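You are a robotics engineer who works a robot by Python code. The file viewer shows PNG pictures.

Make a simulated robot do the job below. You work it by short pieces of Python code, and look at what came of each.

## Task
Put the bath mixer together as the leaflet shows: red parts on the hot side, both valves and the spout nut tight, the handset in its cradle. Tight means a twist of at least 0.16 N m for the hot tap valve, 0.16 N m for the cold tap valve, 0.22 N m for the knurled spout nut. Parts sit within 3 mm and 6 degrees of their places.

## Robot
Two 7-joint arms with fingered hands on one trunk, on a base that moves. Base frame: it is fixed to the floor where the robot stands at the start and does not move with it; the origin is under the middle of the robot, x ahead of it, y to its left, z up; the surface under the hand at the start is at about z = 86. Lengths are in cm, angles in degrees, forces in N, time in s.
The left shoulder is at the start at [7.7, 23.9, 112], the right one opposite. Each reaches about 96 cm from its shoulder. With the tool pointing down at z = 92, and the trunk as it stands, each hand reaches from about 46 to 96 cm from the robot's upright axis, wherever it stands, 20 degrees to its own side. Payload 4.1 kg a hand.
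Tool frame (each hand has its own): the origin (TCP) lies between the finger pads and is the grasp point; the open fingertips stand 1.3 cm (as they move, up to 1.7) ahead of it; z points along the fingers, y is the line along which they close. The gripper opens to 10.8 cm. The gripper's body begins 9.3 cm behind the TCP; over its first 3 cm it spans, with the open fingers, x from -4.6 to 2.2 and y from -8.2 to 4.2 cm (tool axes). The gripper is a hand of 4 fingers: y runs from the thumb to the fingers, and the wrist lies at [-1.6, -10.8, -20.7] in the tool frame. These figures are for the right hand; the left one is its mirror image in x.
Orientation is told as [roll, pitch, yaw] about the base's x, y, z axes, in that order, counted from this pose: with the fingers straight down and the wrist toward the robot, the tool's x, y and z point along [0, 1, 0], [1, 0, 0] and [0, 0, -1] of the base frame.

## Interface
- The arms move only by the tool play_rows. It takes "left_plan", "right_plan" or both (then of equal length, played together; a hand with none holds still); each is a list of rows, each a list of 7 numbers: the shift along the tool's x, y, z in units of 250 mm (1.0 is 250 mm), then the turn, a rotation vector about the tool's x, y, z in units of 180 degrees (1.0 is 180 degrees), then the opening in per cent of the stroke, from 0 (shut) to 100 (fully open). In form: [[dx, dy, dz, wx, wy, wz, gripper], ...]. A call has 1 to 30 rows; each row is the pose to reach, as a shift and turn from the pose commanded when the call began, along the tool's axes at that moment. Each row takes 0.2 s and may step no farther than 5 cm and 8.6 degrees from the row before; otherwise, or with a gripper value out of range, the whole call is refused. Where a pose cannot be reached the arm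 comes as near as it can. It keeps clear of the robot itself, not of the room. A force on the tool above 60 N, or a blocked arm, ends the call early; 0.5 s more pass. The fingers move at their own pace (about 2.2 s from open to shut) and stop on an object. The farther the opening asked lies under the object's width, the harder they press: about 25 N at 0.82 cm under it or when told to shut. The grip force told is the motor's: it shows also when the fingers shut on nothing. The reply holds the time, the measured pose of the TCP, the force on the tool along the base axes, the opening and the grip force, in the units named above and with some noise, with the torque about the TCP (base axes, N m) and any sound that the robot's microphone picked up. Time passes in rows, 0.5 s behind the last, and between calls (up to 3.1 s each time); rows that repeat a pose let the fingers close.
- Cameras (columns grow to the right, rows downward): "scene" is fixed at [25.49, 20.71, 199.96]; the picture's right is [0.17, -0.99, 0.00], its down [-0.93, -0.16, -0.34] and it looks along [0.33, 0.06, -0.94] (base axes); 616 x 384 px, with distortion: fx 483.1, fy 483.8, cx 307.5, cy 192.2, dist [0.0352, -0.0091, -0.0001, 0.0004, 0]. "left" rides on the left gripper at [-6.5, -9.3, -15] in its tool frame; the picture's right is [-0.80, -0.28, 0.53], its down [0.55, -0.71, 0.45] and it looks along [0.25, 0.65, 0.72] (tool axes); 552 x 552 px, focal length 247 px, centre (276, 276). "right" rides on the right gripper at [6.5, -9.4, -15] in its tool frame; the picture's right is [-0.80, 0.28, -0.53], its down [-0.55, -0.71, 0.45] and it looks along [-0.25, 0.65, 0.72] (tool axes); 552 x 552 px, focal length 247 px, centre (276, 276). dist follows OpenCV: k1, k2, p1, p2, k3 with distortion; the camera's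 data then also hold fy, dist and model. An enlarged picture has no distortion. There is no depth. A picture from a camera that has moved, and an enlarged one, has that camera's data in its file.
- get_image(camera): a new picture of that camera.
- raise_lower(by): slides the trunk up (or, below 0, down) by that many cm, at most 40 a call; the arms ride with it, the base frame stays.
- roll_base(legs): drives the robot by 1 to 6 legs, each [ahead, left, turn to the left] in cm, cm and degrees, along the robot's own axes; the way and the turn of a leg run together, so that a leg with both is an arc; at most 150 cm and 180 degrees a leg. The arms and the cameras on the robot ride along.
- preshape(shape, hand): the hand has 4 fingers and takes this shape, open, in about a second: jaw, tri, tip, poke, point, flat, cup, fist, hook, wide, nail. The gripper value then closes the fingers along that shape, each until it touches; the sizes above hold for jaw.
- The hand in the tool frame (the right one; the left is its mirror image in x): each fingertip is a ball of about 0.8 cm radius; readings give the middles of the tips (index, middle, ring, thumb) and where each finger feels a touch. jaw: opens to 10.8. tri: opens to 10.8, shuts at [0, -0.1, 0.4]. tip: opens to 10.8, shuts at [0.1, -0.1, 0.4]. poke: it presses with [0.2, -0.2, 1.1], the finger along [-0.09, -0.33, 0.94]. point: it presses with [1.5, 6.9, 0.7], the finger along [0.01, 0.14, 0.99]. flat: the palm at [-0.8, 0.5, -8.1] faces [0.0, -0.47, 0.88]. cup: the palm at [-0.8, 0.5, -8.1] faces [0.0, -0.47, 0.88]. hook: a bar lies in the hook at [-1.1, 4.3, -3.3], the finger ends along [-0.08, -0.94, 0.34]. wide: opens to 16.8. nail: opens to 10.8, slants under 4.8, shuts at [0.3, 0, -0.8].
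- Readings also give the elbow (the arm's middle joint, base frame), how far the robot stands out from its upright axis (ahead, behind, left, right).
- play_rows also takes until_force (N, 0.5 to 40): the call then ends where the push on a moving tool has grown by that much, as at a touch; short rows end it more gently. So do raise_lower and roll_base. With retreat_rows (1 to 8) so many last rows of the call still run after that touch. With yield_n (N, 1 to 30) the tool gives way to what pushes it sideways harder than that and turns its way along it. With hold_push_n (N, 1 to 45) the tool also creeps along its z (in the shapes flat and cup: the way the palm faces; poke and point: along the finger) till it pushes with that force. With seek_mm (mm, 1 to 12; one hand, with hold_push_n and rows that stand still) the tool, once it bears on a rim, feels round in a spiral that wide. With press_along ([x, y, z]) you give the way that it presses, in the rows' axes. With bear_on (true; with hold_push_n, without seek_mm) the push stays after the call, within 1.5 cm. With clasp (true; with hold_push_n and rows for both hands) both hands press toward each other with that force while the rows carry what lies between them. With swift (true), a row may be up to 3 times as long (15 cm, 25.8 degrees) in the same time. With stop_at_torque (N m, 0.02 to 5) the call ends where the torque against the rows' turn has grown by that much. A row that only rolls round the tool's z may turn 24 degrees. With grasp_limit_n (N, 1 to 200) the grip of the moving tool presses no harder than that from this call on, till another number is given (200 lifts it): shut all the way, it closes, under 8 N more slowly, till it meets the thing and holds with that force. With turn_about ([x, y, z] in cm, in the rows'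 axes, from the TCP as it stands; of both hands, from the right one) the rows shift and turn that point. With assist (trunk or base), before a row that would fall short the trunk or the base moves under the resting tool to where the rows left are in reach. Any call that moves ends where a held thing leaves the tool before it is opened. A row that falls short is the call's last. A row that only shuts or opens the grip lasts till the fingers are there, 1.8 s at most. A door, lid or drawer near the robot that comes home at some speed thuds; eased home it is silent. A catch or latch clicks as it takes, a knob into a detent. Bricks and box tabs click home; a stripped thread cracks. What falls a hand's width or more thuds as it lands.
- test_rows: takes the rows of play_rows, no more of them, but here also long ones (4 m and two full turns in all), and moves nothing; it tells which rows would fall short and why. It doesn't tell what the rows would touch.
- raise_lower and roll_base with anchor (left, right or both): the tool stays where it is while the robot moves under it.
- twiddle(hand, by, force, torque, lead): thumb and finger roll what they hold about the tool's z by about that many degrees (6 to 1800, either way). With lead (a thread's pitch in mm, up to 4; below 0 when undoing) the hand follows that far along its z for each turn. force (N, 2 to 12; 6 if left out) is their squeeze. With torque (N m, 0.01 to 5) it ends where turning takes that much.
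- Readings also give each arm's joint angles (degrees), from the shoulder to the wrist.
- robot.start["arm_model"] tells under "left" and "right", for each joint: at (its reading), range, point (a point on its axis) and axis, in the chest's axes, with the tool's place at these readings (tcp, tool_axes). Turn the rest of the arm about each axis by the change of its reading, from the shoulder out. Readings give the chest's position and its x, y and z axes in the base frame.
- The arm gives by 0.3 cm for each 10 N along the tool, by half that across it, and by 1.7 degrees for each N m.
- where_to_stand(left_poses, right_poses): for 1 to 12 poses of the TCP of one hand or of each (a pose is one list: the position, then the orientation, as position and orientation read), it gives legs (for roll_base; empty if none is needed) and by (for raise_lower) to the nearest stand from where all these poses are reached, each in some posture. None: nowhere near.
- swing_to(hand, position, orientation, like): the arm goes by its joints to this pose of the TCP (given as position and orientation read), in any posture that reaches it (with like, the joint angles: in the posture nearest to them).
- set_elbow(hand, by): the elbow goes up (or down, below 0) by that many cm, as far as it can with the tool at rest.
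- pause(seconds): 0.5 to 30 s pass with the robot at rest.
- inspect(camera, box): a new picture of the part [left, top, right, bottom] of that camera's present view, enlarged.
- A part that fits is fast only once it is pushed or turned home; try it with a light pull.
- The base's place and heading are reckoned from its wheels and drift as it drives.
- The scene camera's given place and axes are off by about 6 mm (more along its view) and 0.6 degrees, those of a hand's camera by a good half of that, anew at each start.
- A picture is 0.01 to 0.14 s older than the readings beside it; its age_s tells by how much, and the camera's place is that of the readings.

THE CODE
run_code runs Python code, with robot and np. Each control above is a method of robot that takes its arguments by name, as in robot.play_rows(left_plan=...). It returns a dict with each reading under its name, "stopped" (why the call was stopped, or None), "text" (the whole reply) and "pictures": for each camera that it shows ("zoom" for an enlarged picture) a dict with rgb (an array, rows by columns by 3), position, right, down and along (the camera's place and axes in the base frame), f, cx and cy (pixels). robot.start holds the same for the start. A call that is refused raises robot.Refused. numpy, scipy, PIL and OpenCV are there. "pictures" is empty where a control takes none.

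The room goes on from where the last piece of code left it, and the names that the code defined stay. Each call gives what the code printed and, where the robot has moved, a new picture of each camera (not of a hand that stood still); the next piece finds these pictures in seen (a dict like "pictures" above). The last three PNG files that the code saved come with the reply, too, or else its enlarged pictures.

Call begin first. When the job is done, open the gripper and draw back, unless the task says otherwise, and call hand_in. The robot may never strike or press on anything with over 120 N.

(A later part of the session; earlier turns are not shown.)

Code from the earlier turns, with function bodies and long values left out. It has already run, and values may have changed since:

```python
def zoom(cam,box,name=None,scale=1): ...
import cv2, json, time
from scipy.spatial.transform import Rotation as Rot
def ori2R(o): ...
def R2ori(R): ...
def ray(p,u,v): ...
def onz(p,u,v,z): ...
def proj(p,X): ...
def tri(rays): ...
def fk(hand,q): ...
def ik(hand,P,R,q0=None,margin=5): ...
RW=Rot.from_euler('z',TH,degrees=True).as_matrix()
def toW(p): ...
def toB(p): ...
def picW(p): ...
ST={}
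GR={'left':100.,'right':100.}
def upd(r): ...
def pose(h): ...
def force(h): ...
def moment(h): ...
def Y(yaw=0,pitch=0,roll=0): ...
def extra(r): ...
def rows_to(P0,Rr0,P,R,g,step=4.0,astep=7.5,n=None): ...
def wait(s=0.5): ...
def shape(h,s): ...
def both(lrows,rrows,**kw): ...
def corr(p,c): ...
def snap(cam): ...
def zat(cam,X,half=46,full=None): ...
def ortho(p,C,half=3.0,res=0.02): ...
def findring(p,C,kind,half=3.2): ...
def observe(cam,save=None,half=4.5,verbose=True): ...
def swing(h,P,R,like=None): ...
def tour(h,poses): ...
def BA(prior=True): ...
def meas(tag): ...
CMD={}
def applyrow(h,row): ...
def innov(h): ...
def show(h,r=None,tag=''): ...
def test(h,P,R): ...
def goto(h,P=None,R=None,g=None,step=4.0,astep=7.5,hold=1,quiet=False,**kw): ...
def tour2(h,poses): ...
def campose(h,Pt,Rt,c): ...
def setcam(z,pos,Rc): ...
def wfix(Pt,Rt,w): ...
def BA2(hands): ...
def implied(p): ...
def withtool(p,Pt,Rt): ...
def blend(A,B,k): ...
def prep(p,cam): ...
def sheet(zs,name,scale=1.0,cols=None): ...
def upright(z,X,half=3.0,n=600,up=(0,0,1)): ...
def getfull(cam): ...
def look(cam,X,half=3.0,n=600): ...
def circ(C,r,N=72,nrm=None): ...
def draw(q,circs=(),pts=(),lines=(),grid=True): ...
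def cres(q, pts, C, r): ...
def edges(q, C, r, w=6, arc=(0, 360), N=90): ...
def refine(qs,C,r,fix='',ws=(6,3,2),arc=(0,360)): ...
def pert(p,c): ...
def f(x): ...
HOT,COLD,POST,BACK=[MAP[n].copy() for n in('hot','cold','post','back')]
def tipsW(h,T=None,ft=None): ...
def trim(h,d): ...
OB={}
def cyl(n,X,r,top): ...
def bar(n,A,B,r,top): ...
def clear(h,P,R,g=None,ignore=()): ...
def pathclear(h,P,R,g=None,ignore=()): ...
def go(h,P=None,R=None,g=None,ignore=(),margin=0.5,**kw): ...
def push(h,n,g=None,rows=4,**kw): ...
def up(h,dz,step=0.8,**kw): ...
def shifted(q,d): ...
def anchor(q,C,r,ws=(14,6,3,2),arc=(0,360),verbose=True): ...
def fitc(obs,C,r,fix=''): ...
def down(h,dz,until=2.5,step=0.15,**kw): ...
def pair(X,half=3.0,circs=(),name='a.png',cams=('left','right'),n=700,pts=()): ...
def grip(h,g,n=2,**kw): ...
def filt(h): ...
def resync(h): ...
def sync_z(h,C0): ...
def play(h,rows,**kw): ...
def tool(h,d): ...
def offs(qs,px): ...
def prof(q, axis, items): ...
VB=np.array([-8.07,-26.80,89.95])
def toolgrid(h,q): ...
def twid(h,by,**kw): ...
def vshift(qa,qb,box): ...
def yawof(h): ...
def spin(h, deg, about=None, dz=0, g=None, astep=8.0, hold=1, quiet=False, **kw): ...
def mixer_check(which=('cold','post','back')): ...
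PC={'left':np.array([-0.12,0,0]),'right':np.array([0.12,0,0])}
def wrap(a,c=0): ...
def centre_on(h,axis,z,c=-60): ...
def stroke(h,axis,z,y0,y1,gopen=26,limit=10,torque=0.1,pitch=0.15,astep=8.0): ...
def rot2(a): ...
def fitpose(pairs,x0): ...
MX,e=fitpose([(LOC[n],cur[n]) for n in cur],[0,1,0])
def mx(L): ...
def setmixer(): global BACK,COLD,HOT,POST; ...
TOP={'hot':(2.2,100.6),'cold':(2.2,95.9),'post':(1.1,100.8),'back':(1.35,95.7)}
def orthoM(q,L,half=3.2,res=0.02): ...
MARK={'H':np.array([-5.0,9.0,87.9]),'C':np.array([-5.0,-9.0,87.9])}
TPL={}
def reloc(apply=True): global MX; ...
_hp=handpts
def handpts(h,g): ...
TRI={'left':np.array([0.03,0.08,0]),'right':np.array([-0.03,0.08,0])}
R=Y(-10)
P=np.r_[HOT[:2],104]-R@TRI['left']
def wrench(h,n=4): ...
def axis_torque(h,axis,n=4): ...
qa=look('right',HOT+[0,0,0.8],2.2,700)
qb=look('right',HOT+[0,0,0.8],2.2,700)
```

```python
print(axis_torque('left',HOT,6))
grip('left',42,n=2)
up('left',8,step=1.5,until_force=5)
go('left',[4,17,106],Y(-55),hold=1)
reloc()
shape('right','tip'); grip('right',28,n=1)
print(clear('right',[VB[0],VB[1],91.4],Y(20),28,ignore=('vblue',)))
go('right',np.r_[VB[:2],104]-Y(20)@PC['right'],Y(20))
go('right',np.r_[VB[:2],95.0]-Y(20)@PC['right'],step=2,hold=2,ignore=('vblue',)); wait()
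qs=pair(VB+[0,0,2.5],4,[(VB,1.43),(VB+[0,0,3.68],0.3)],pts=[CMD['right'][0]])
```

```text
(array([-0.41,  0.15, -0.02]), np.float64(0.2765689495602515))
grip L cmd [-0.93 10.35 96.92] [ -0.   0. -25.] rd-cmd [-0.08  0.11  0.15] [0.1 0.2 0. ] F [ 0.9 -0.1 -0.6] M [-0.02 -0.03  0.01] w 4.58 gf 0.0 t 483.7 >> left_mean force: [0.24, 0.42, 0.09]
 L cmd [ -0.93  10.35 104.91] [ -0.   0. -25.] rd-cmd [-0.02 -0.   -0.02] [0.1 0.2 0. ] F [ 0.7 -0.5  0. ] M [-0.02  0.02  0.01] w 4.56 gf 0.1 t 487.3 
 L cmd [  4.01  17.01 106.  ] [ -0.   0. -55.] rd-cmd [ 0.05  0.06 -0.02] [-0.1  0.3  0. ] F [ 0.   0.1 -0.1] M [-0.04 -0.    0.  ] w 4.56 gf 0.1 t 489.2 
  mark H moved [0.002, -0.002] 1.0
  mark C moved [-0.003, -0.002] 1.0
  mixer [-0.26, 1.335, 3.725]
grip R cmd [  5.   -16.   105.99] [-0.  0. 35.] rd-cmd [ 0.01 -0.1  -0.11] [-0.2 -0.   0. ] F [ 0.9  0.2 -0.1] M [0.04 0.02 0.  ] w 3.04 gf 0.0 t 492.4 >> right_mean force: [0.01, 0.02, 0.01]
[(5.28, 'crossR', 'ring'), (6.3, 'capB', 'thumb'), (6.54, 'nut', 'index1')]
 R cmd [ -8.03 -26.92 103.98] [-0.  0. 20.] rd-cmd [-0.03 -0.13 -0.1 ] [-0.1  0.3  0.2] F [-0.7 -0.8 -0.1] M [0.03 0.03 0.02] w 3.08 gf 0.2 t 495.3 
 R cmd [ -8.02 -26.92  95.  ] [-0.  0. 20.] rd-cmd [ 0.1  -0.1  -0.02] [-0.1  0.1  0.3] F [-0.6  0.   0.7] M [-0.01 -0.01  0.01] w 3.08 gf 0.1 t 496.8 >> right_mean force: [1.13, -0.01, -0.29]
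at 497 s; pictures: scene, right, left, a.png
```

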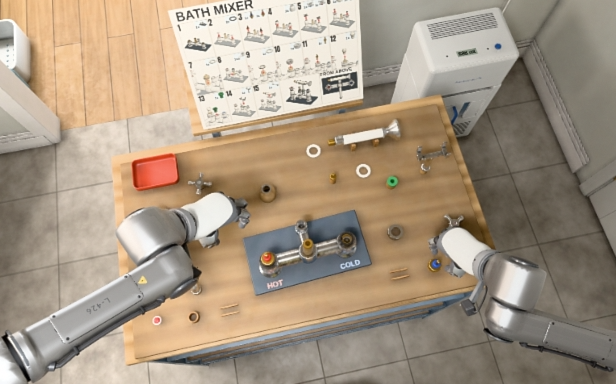

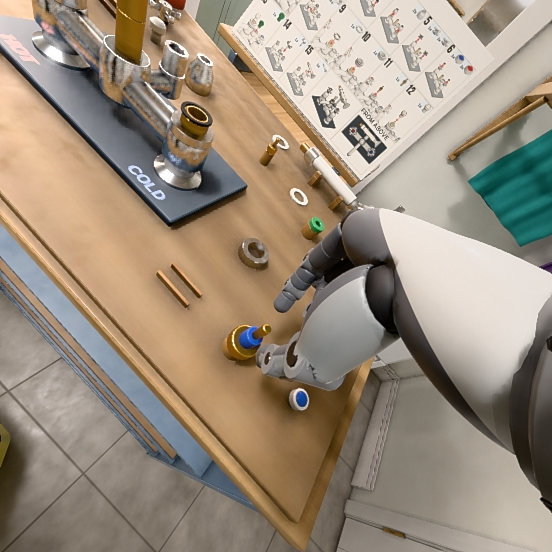

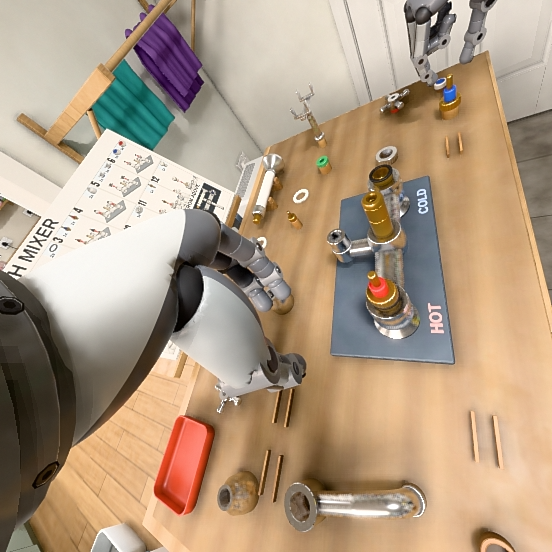

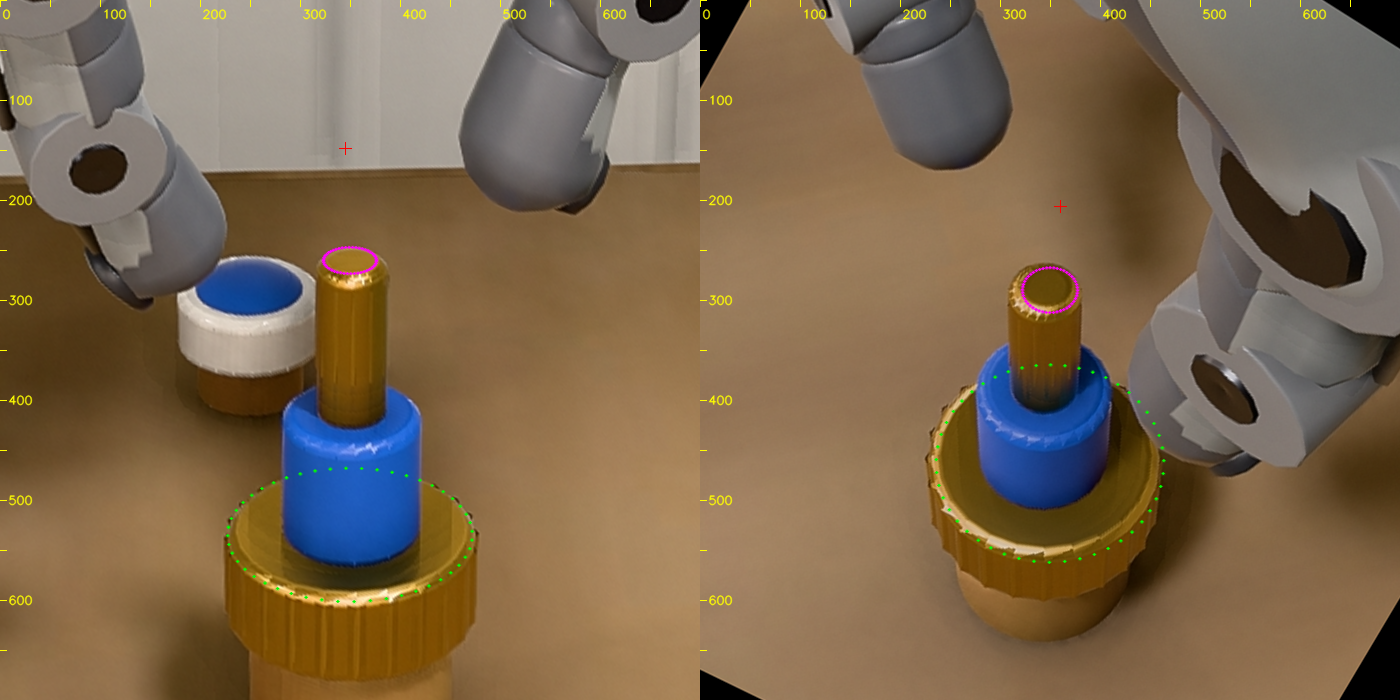

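```python
goto('right',CMD['right'][0]+offs(qs,[2,-5]),g=25,hold=1,quiet=True)
down('right',3.55,step=0.4)
grip('right',0,n=3,grasp_limit_n=12)
up('right',3.5,step=0.5,hold=2,until_force=8)
pair(VB+[0,0,3.2],4,name='b.png')
del OB['vblue']; cyl('sleeveB',VB,1.2,88.9)
up('right',103-CMD['right'][0][2],step=1.5)
go('right',np.r_[COLD[:2],103]-Y(25)@PC['right'],Y(25),step=2.0,astep=4)
goto('right',CMD['right'][0]-[0,0,2.7],step=0.6,hold=2); wait()
qs=pair(COLD+[0,0,3.0],4.6,n=800)
```

```text
down R cmd [ -8.04 -26.87  91.45] [-0.  0. 20.] rd-cmd [-0.02 -0.09  0.04] [-0.1  0.1  0.2] F [ 0.3  0.2 -0.2] M [ 0.01 -0.01 -0.02] w 2.47 gf 0.0 t 500.6 >> right_mean force: [0.56, 0.44, -0.45]
grip R cmd [ -8.04 -26.87  91.45] [-0.  0. 20.] rd-cmd [ 0.03 -0.09  0.03] [-0.1  0.   0.2] F [1.6 0.  0.8] M [-0.01 -0.07 -0.03] w 1.04 gf 12.1 t 502.1 >> right_mean force: [0.96, 0.14, 0.09] | right_touch: [[0.16, 0.78, 0.58], -, -, [0.16, -0.82, 0.3]]
 R cmd [ -8.04 -26.87  94.95] [-0.  0. 20.] rd-cmd [ 0.02 -0.02 -0.01] [-0.1  0.1  0.2] F [0.3 0.3 0. ] M [-0.01 -0.01  0.  ] w 0.94 gf 12.2 t 504.6 >> right_mean force: [-0.15, 0.39, -1.22] | right_touch: [[0.07, 0.71, 0.46], -, -, [0.14, -0.92, 0.33]]
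 R cmd [ -8.04 -26.87 103.01] [-0.   0.1 20.1] rd-cmd [-0.02 -0.05  0.13] [-0.1  0.1  0.1] F [ 0.   0.6 -0.7] M [-0.    0.02  0.02] w 0.99 gf 11.8 t 506.5 >> right_touch: [[0.17, 0.72, 0.41], -, -, [0.11, -0.9, 0.27]]
 R cmd [  0.39  -7.75 102.99] [-0. -0. 25.] rd-cmd [ 0.15  0.04 -0.05] [-0.  -0.2 -0.1] F [ 0.3 -0.1 -1.4] M [0.01 0.01 0.  ] w 0.99 gf 11.7 t 510.2 >> right_touch: [[0.24, 0.64, 0.44], -, -, [0.08, -0.92, 0.27]]
 R cmd [  0.38  -7.76 100.3 ] [-0. -0. 25.] rd-cmd [-0.16 -0.05  0.03] [-0.  -0.2 -0.1] F [ 0.6  0.3 -1.4] M [0.07 0.01 0.02] w 0.99 gf 12.1 t 512.1 >> right_mean force: [-0.12, 0.2, -1.1] | right_touch: [[0.15, 0.73, 0.37], -, -, [0.09, -0.84, 0.37]]
at 513 s; pictures: scene, right, b.png, a.png
```

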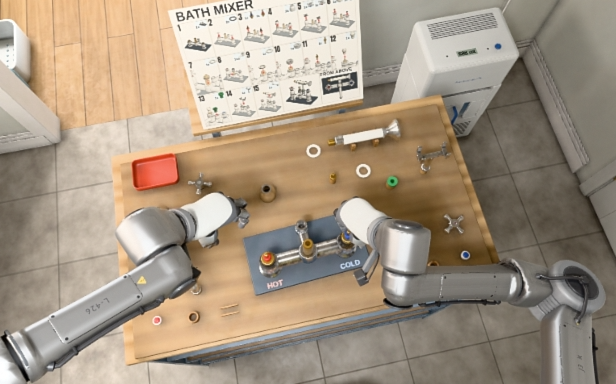

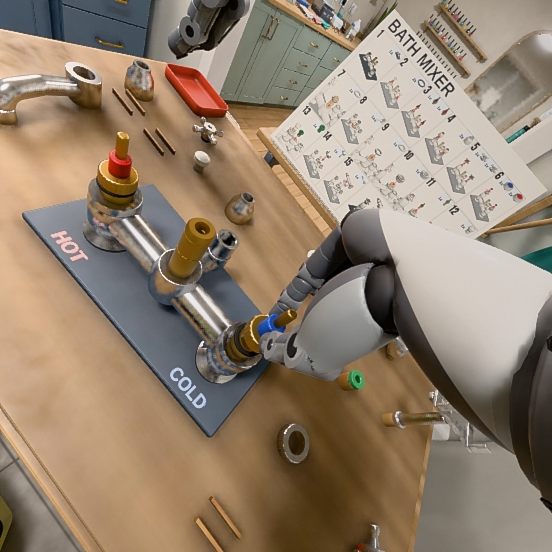

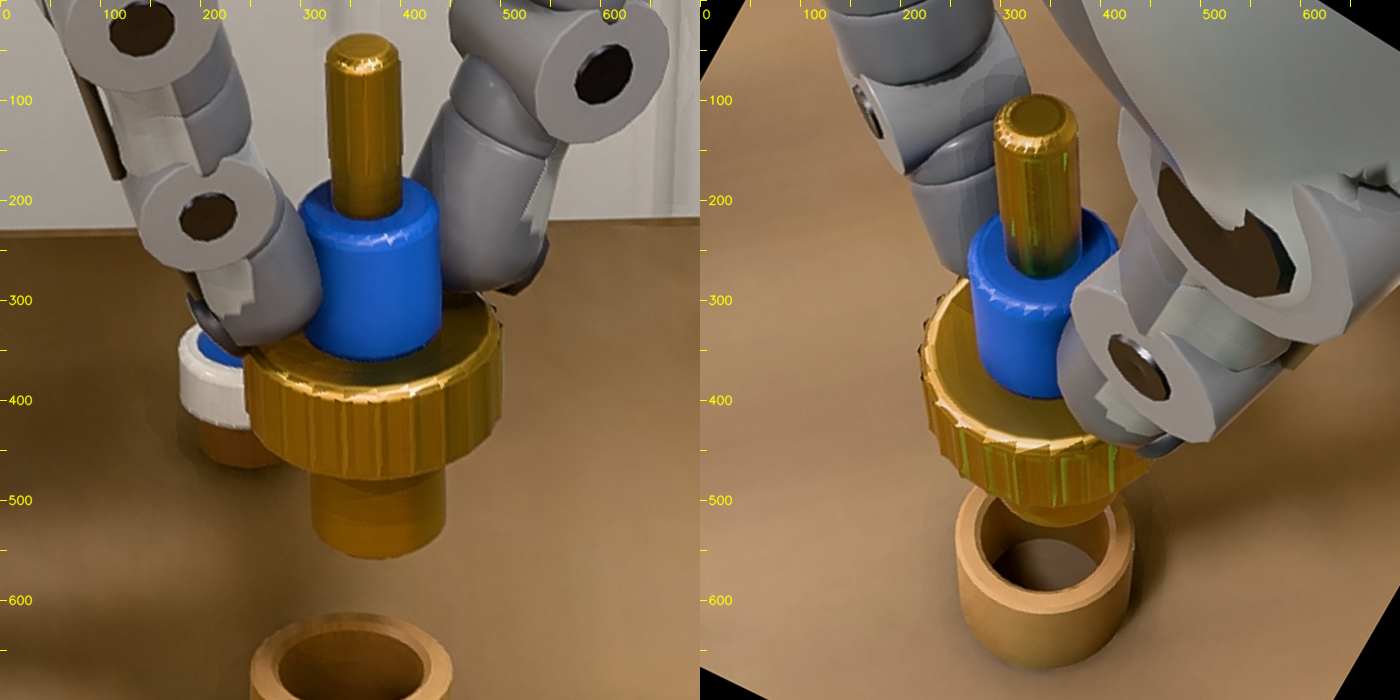

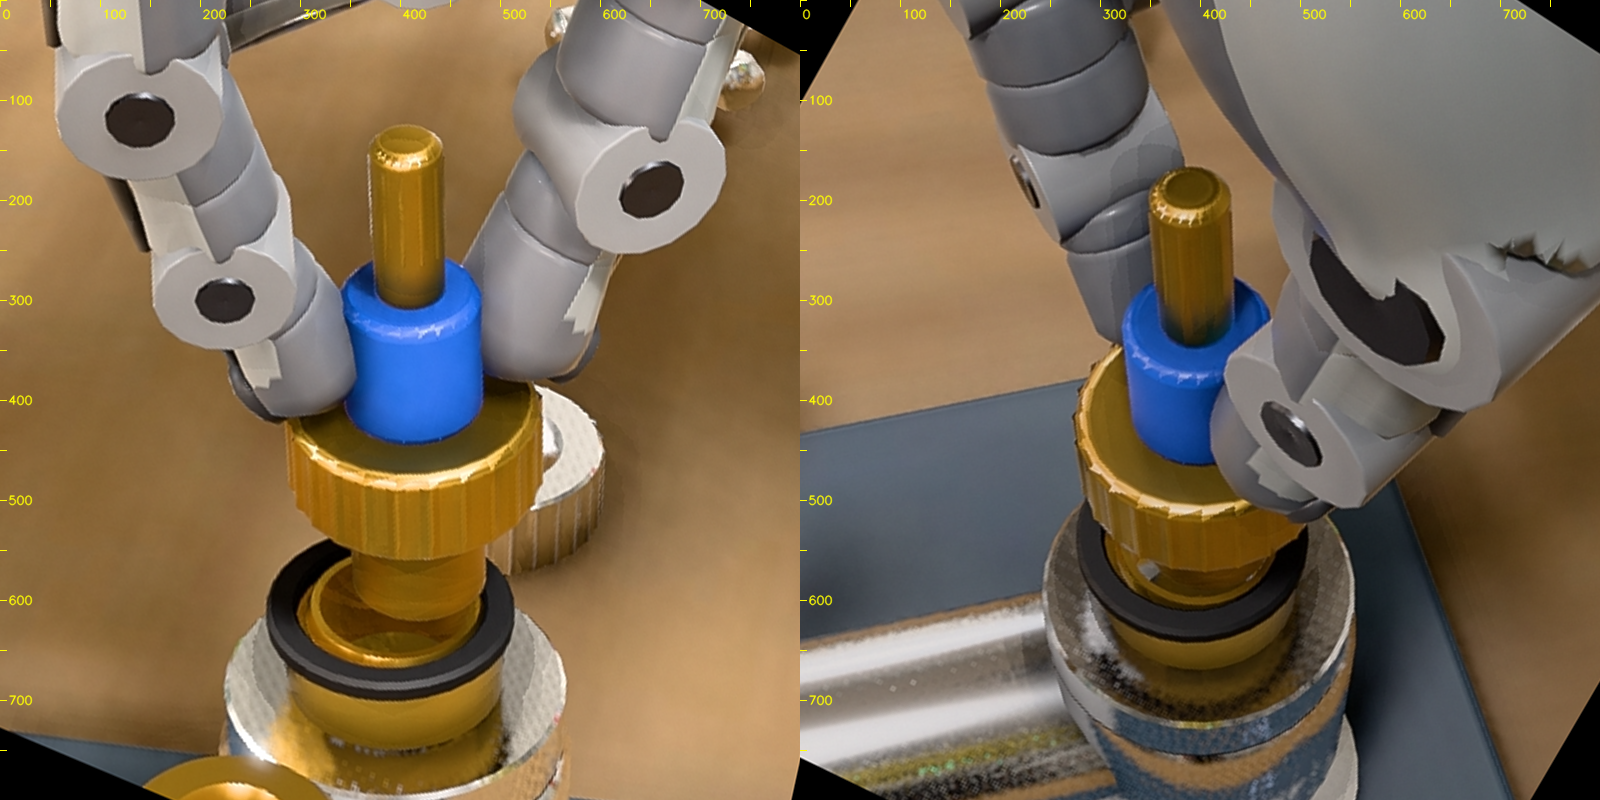

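```python
def correct(h,d,tilt=None,below=0,dz=0,**kw):
    # d: offset of the part's lower end from the target; tilt: sideways offset of its top per cm of height
    P,R=CMD[h]; Rt=np.eye(3)
    if tilt is not None: Rt=Rot.align_vectors([[0,0,1]],[[tilt[0],tilt[1],1]])[0].as_matrix()
    piv=P-[0,0,below]
    return goto(h,piv+Rt@(P-piv)-d+[0,0,dz],Rt@R,step=0.25,astep=1.0,hold=2,**kw)
d=offs(qs,[24,10]); t=offs(qs,[-13,-18])/6.3; print(d,np.degrees(t))
correct('right',d,t*0.8,below=4.1,dz=-0.2); wait()
qs=pair(COLD+[0,0,3.0],4.6,n=800)
```

```text
[-0.27 -0.07  0.  ] [0.99 1.74 0.  ]
 R cmd [  0.59  -7.79 100.1 ] [ 0.9 -1.3 25. ] rd-cmd [ 0.1  -0.11 -0.09] [-0.3 -0.1  0. ] F [-0.  -0.3 -0.4] M [-0.01  0.    0.  ] w 0.99 gf 12.5 t 513.9 >> right_mean force: [0.05, 0.23, -0.68] | right_touch: [[0.16, 0.7, 0.43], -, -, [0.1, -0.9, 0.33]]
at 514 s; pictures: scene, a.png
```

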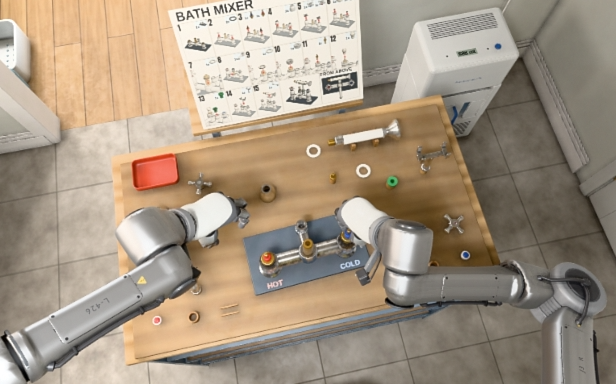

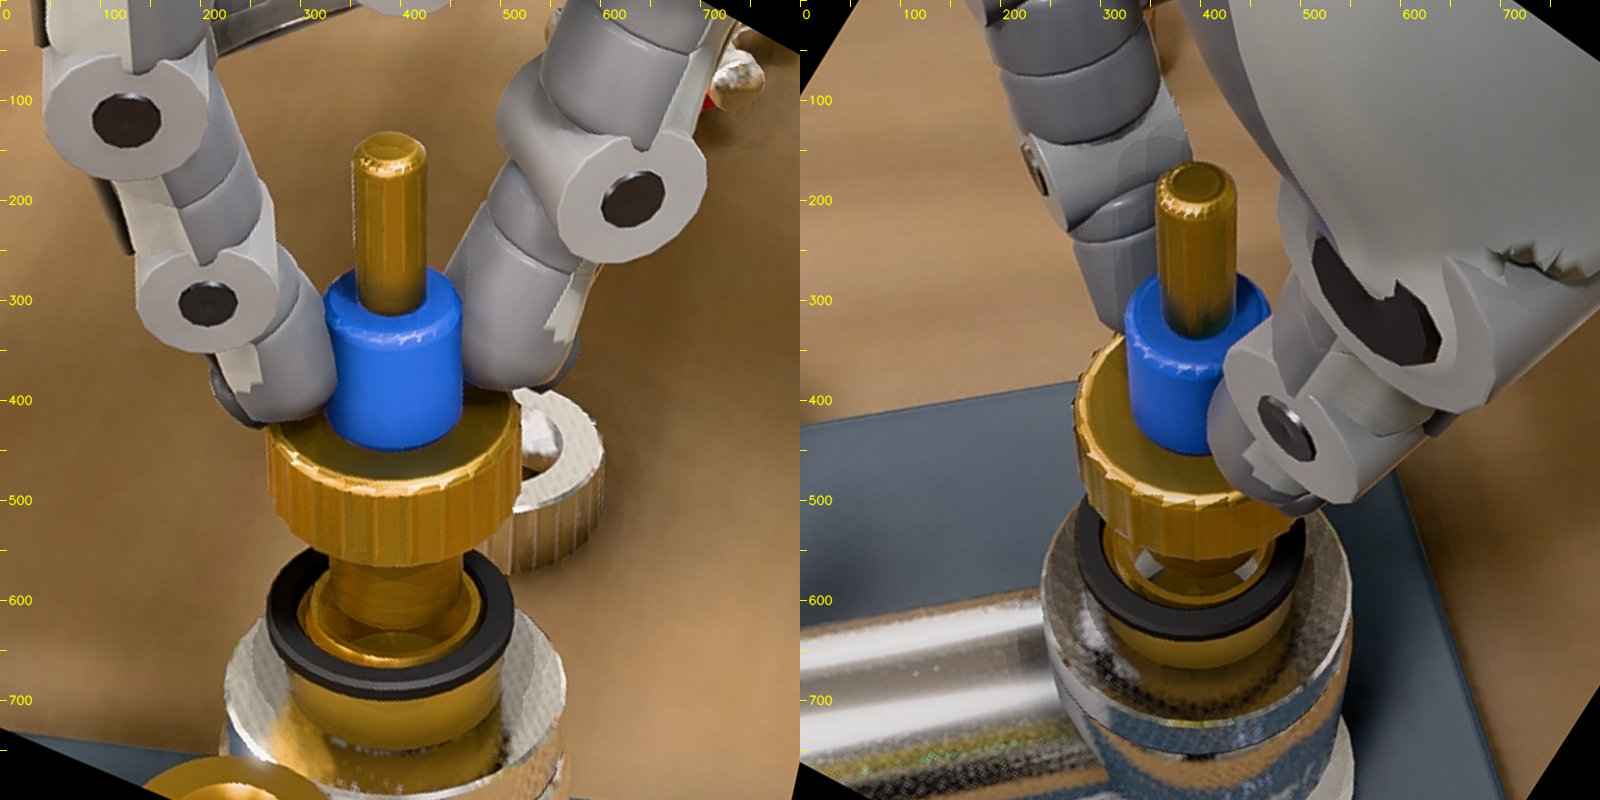

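```python
correct('right',offs(qs,[1,3]),dz=-0.1,quiet=True)
down('right',1.9,step=0.1,until=3)
qs=pair(COLD+[0,0,2.3],3.6,n=700)
```

```text
down R cmd [ 0.59 -7.75 99.06] [ 0.9 -1.3 25. ] rd-cmd [ 0.09 -0.02  0.  ] [-0.3 -0.1 -0.1] F [ 0.2 -0.2 -0.8] M [-0.01 -0.04 -0.01] w 1.02 gf 11.8 t 518.4 >> right_touch: [[0.19, 0.64, 0.4], -, -, [0.09, -0.91, 0.28]] | stopped in row 12 (right hand): the force on the tool changed by as much as was asked; the commanded pose now lies on the row's line, as far along as the tool got
at 518 s; pictures: scene, right, a.png
```

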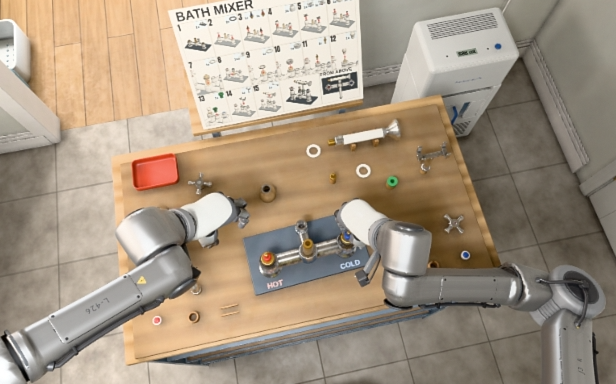

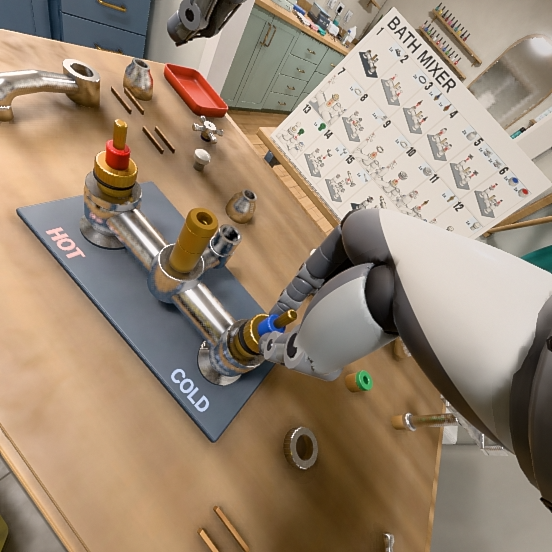

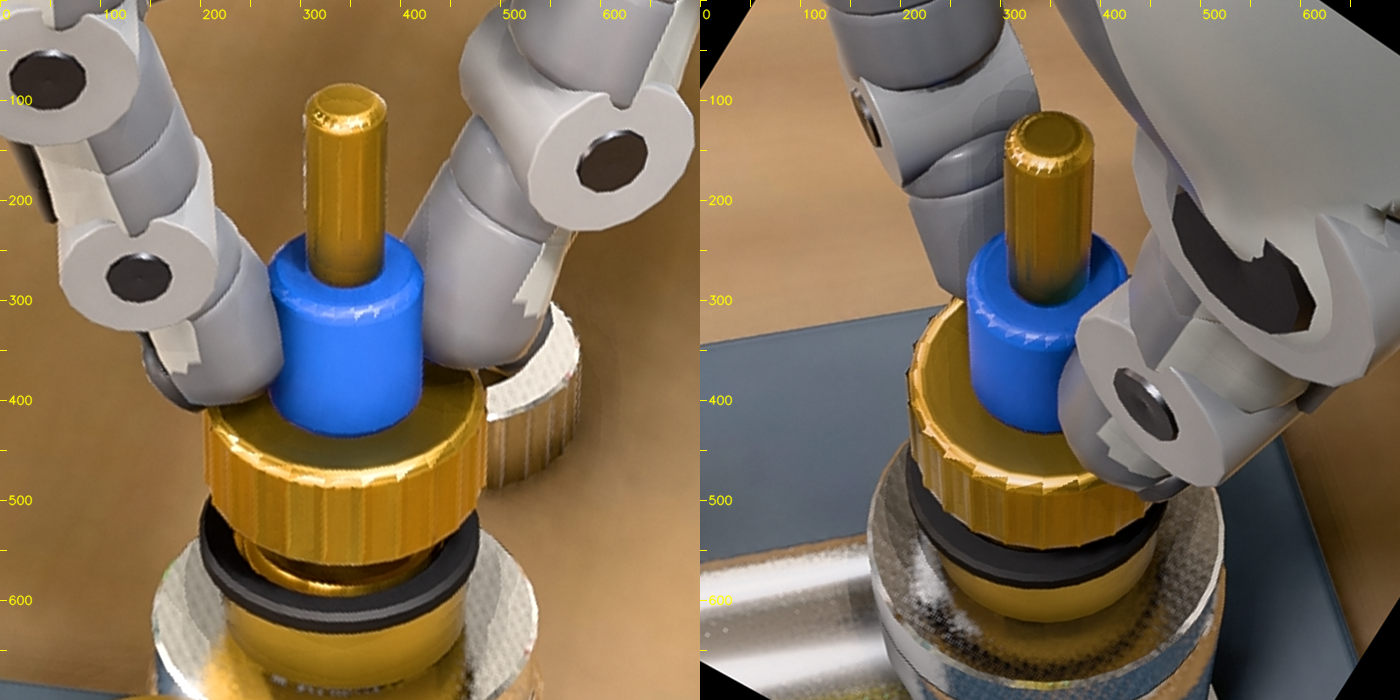

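```python
q0=look('left',COLD+[0,0,2.3],3.6,700)
push('right',3,rows=3)
spin('right',-45,about=COLD,dz=-0.02,astep=5,stop_at_torque=0.1,until_force=6,hold=2)
grip('right',26,n=1)
up('right',6,step=1.0,until_force=5,quiet=True)
go('right',np.r_[COLD[:2],106],Y(20),quiet=True,ignore=('cold',))
shape('right','tri'); grip('right',42,n=1)
TOP['cold']=(2.2,101.2); setmixer()
print([ (yw,clear('right',np.r_[COLD[:2],97.2],Y(yw),40,ignore=('cold','body'))[0]) for yw in range(-20,121,20)])
q3=look('left',COLD+[0,0,2.3],3.6,700); print(vshift(q0,q3,(240,640,450,690)),vshift(q0,q3,(300,75,395,140)))
sheet([draw(q) for q in(q0,q3)],'a.png')
```

```text
push R cmd [ 0.59 -7.75 99.03] [ 0.9 -1.3 25. ] rd-cmd [ 0.09 -0.02  0.  ] [-0.3 -0.1 -0.1] F [0.5 0.7 2.3] M [ 0.03 -0.02 -0.01] w 1.03 gf 11.9 t 519.5 >> right_mean force: [0.64, -0.39, 1.57] | right_touch: [[0.13, 0.72, 0.39], -, -, [0.09, -0.87, 0.36]]
spin R cmd [ 0.44 -7.91 99.01] [  0.9  -1.3 -20. ] rd-cmd [-0.06  0.02 -0.15] [ 0.1 -0.1  0.1] F [-0.2 -0.3  3. ] M [ 0.03 -0.01  0.03] w 1.04 gf 11.9 t 522.2 >> right_mean force: [-0.61, -0.91, 2.6] | right_touch: [[0.2, 0.68, 0.35], -, -, [0.27, -0.9, 0.36]]
grip R cmd [ 0.44 -7.91 99.01] [  0.9  -1.3 -20. ] rd-cmd [-0.07 -0.1  -0.04] [-0.  -0.1  0.1] F [-0.9  0.5  0. ] M [ 0.01 -0.01  0.  ] w 2.9 gf 0.1 t 523.9 >> right_mean force: [-0.01, -0.13, 0.93]
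grip R cmd [  0.33  -7.65 106.  ] [-0.  0. 20.] rd-cmd [ 0.1  -0.08 -0.16] [-0.1 -0.3 -0. ] F [ 0.3  0.1 -0.7] M [ 0.04 -0.01 -0.02] w 4.49 gf 0.1 t 531.6 >> right_mean force: [-0.01, -0.05, -0.02]
[(-20, (5.99, 'post', 'thumb2')), (0, (6.64, 'back', 'index')), (20, (5.57, 'back', 'index1')), (40, (4.34, 'post', 'index1')), (60, (2.88, 'post', 'index1')), (80, (2.11, 'post', 'index2')), (100, (2.01, 'post', 'fing2')), (120, (2.28, 'post', 'fing2'))]
(-0.01, np.float64(0.026), 0.97) (0.0, np.float64(0.052), 0.86)
at 532 s; pictures: scene, right, a.png
```

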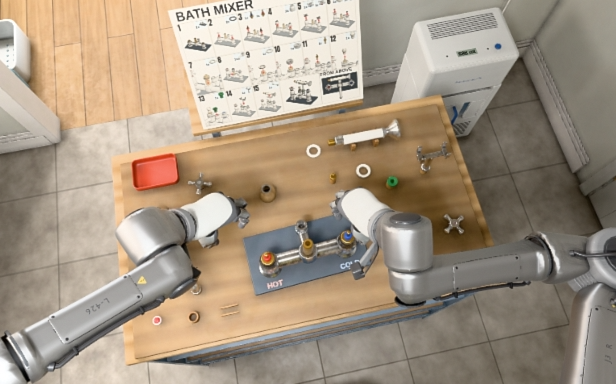

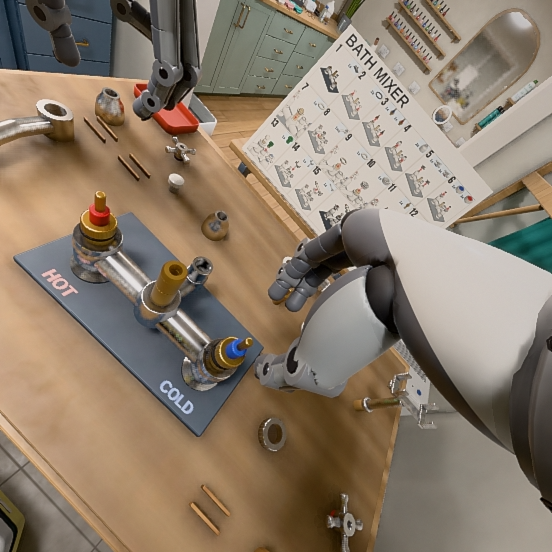

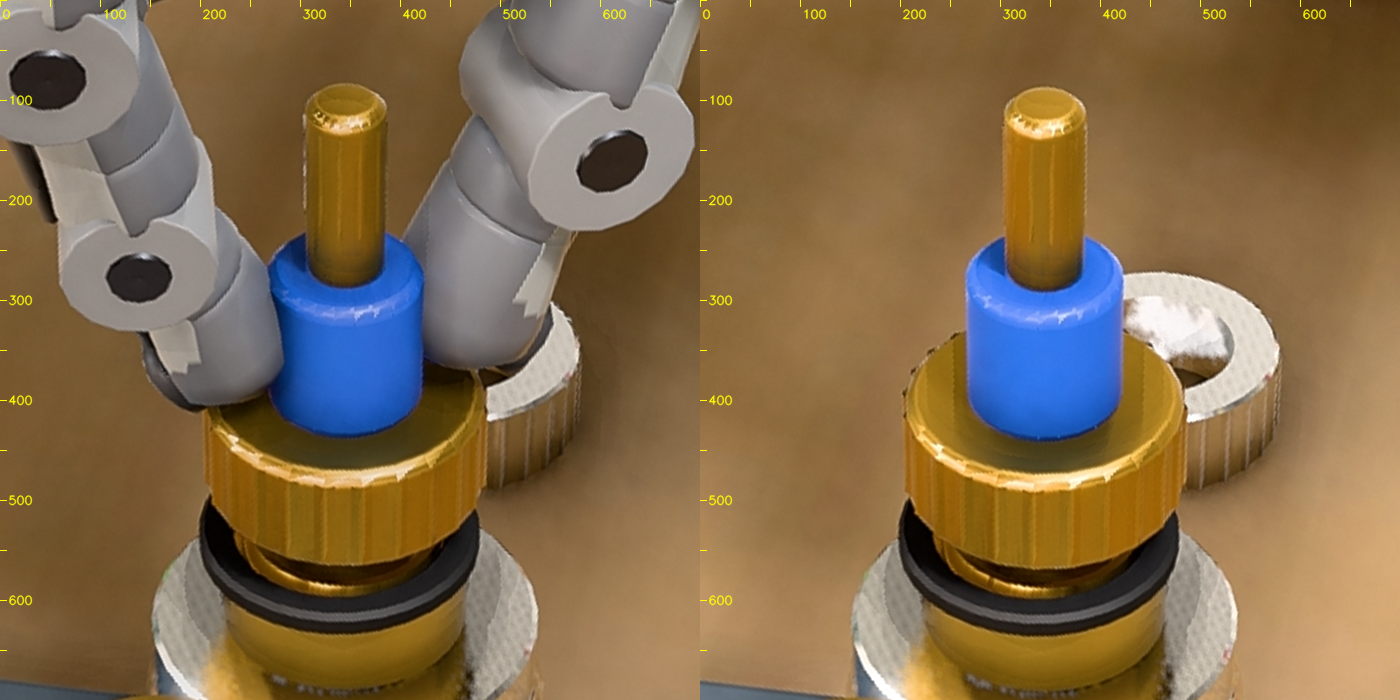

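```python
def centre_on(h,axis,z,yw=None):
    yw=yawof(h) if yw is None else yw; R=Y(yw); off=TRI[h] if ST[h+'_shape']=='tri' else PC[h]
    return goto(h,np.r_[axis[:2],z]-R@off,R,hold=1,quiet=True)
def stroke2(h,axis,z,y0,y1,gopen=40,limit=12,torque=0.12,pitch=0.17,astep=6.0,fmax=6):
    c=(y0+y1)/2
    if GR[h]<gopen-1: play(h,[[0,0,0,0,0,0,gopen]])
    centre_on(h,axis,z)
    d=y0-wrap(yawof(h),c)
    if abs(d)>1:
        r=spin(h,d,about=axis,quiet=True,until_force=6)
        if r['stopped']: return r
    centre_on(h,axis,z)
    r=play(h,[[0,0,0,0,0,0,0]]*2,grasp_limit_n=limit); print('   closed w',ST[h+'_grip_width'],'F',RW.T@np.array(r[h+'_mean force']))
    r=spin(h,y1-y0,about=axis,dz=-pitch*abs(y1-y0)/360,stop_at_torque=torque,until_force=fmax,astep=astep,hold=2,quiet=True)
    if not r['stopped']: print('   stroke done F',RW.T@np.array(r[h+'_mean force']),'Mz',moment(h)[2].round(2),'w',ST[h+'_grip_width'])
    return r
centre_on('right',COLD,100.0); down('right',2.6,step=0.4)
z=97.4
for k in range(4):
    r=stroke2('right',COLD,z,95,-15); z-=0.052
    if r['stopped']: break
q3=look('left',COLD+[0,0,2.3],3.6,700); print(vshift(q0,q3,(240,640,450,690)),vshift(q0,q3,(300,75,395,140)))
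sheet([draw(q) for q in(q0,q3)],'a.png')
```

```text
down R cmd [ 0.24 -7.65 97.39] [-0.  0. 20.] rd-cmd [-0.09 -0.08  0.04] [-0.1 -0.   0.1] F [ 0.4  0.1 -0.1] M [-0.03  0.   -0.04] w 4.5 gf 0.1 t 534.5 >> right_mean force: [0.09, 0.22, -0.12]
   closed w 2.3 F [-0.16  1.02 -0.21]
   stroke done F [-0.23  0.88  0.07] Mz 0.03 w 2.33
   closed w 2.39 F [0.14 0.19 0.05]
   stroke done F [0.55 1.74 0.  ] Mz 0.01 w 2.36
   closed w 2.25 F [0.02 0.97 0.2 ]
   stroke done F [-0.11  0.63  0.23] Mz 0.02 w 2.11
   closed w 2.13 F [0.21 0.97 0.06]
   stroke done F [ 0.31  0.65 -0.11] Mz 0.01 w 2.06
(0.01, np.float64(-0.013), 0.91) (-1.45, np.float64(6.5), 0.57)
at 582 s; pictures: scene, right, a.png
```

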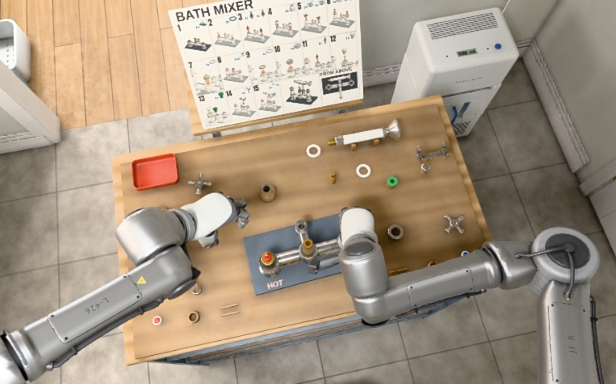

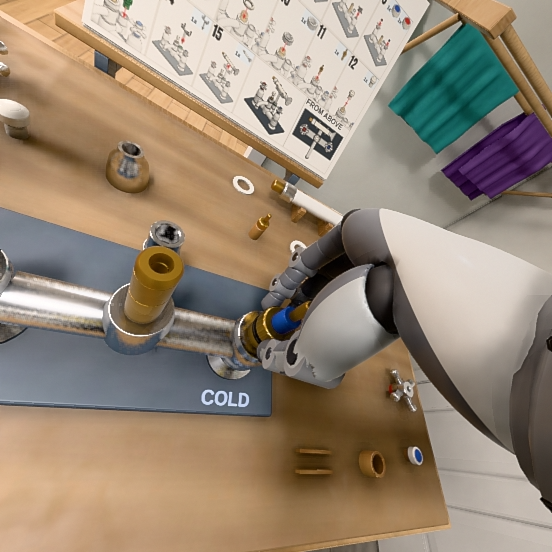

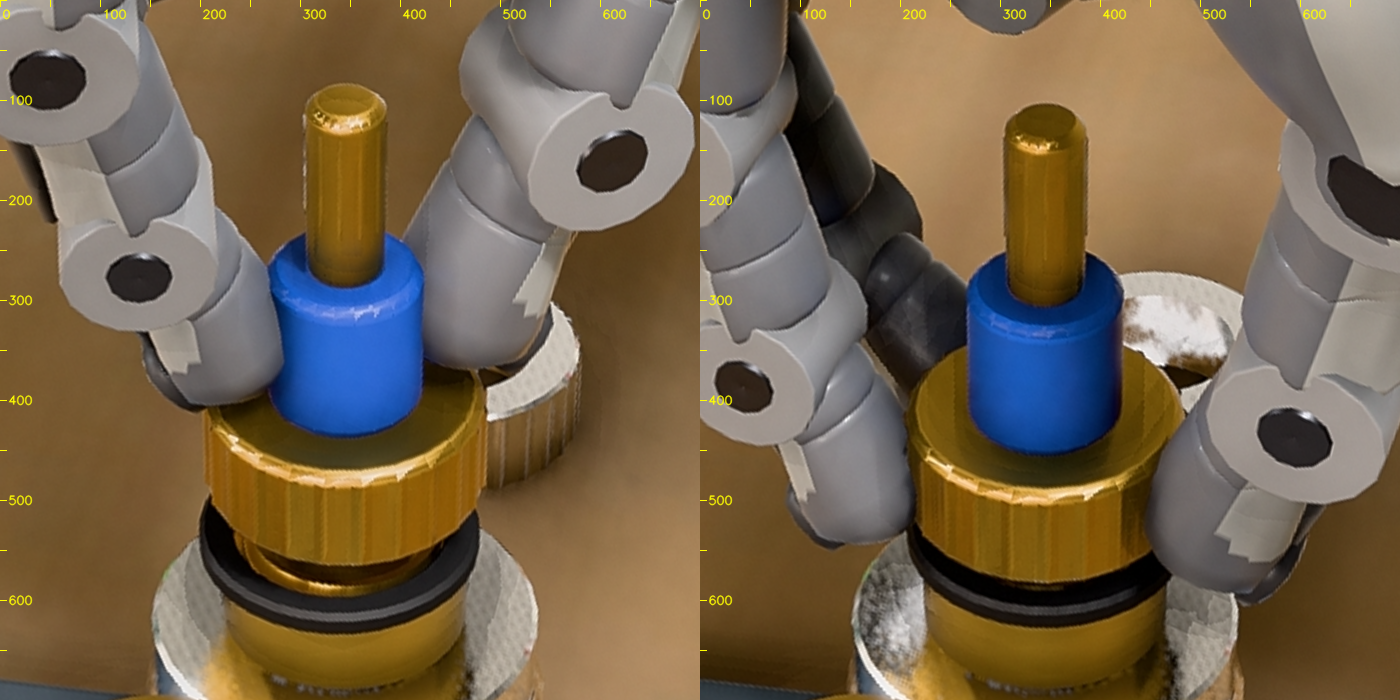

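```python
for k in range(7):
    r=stroke2('right',COLD,z,95,-15); z-=0.052
    if r['stopped']: break
print(axis_torque('right',COLD))
q3=look('left',COLD+[0,0,2.3],3.6,700)
sheet([draw(q) for q in(q0,q3)],'a.png')
```

```text
closed w 2.36 F [ 0.2   0.81 -0.01]
   stroke done F [-0.51  0.02  0.26] Mz 0.01 w 2.29
   closed w 2.22 F [-0.04  0.7   0.12]
   stroke done F [ 1.21 -0.95  0.16] Mz 0.02 w 2.22
   closed w 2.07 F [-0.22  1.33 -0.09]
   stroke done F [ 2.99 -0.06  0.11] Mz 0.03 w 2.02
   closed w 2.19 F [0.05 0.89 0.14]
   stroke done F [-0.32 -1.99  0.31] Mz 0.06 w 2.09
   closed w 2.27 F [0.15 0.77 0.19]
   stroke done F [-0.9  -2.24  0.14] Mz 0.01 w 2.26
   closed w 2.13 F [0.07 0.67 0.26]
spin R cmd [ 0.42 -7.87 96.95] [ 0.   0.  28.8] rd-cmd [0. 0. 0.] [0. 0. 0.] F [ 1.1  0.8 -0.1] M [ 0.04 -0.01  0.08] w 2.22 gf 11.8 t 656.7 >> right_touch: [[0.76, 1.39, 0.38], [-0.52, 1.39, 0.42], -, [-0.09, -1.34, 0.31]] | stopped in row 12 (right hand): the torque grew by the amount asked; the commanded pose is now the measured one
(array([ 0.91,  1.02, -0.07]), np.float64(0.08797138606683619))
at 659 s; pictures: scene, right, a.png
```

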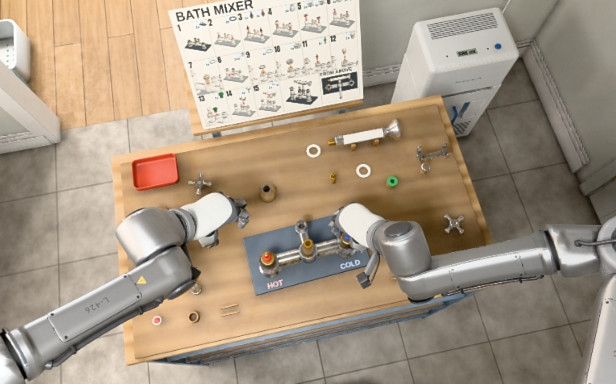

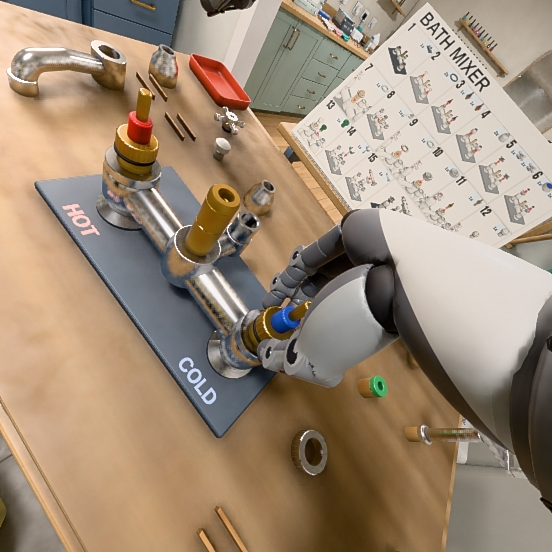

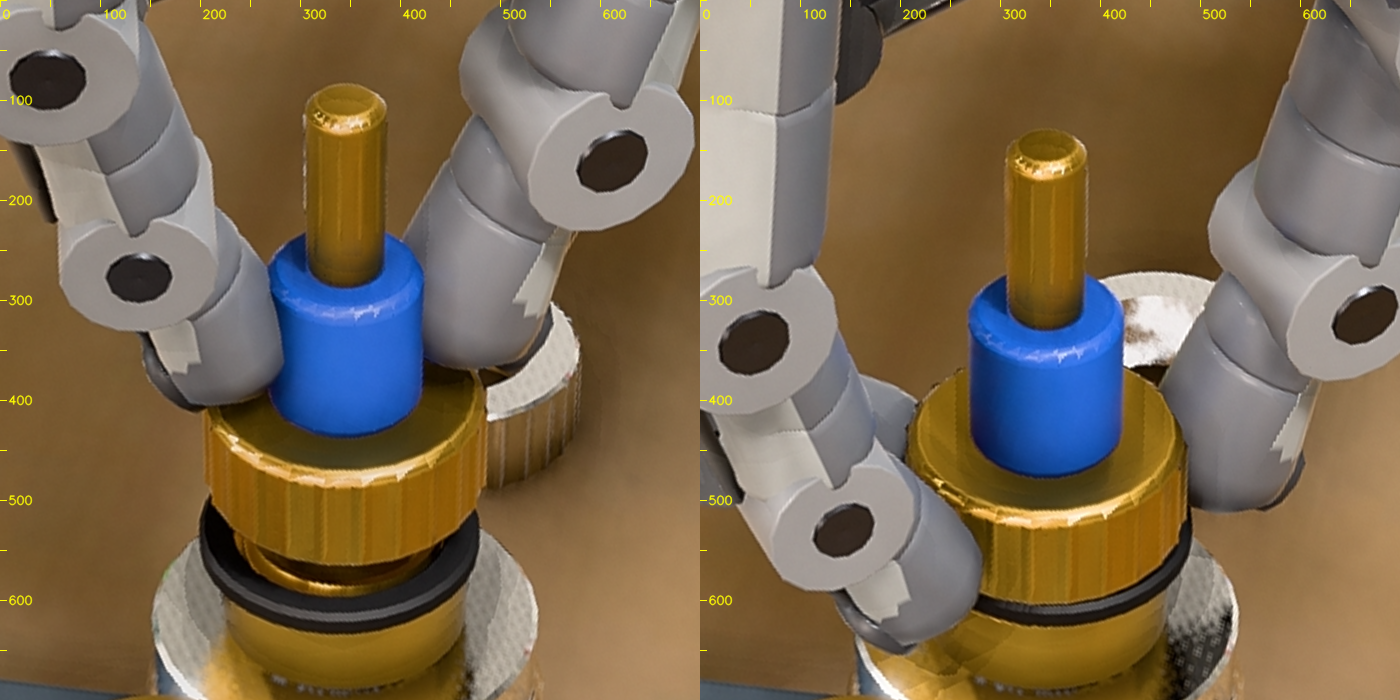

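```python
grip('right',0,n=2,grasp_limit_n=200)
def tighten(h,axis,target,stepdeg=4,nmax=10):
    for k in range(nmax):
        r=spin(h,-stepdeg,about=axis,astep=stepdeg/4,hold=1,stop_at_torque=0.25,quiet=True)
        F,T=axis_torque(h,axis); print(k,'yaw',round(yawof(h),1),'F',F,'T',round(T,3),'w',ST[h+'_grip_width'],[s for s in r['text'].split('\n') if 'sound' in s or 'heard' in s])
        if r['stopped'] or T>target or np.linalg.norm(F[:2])>6: break
tighten('right',COLD,0.24)
print(axis_torque('right',COLD,6))
qs=pair(COLD+[0,0,1.2],3.0)
```

```text
grip R cmd [ 0.42 -7.87 96.95] [ 0.   0.  28.8] rd-cmd [ 0.01 -0.03 -0.02] [-0.   0.1 -0.2] F [1.5 1.8 0.7] M [ 0.05 -0.04  0.06] w 2.0 gf 24.7 t 659.6 >> right_mean force: [0.49, 0.89, 0.09] | right_touch: [[0.75, 1.35, 0.42], [-0.66, 1.25, 0.36], -, [-0.03, -1.3, 0.17]]
0 yaw 24.8 F [ 2.17 -0.94  0.14] T 0.179 w 2.0 []
1 yaw 20.8 F [1.03 1.46 0.07] T 0.221 w 2.0 []
2 yaw 16.8 F [3.25 1.64 0.08] T 0.271 w 2.0 []
(array([2.7 , 1.54, 0.07]), np.float64(0.22207951656981667))
at 674 s; pictures: scene, right, a.png
```

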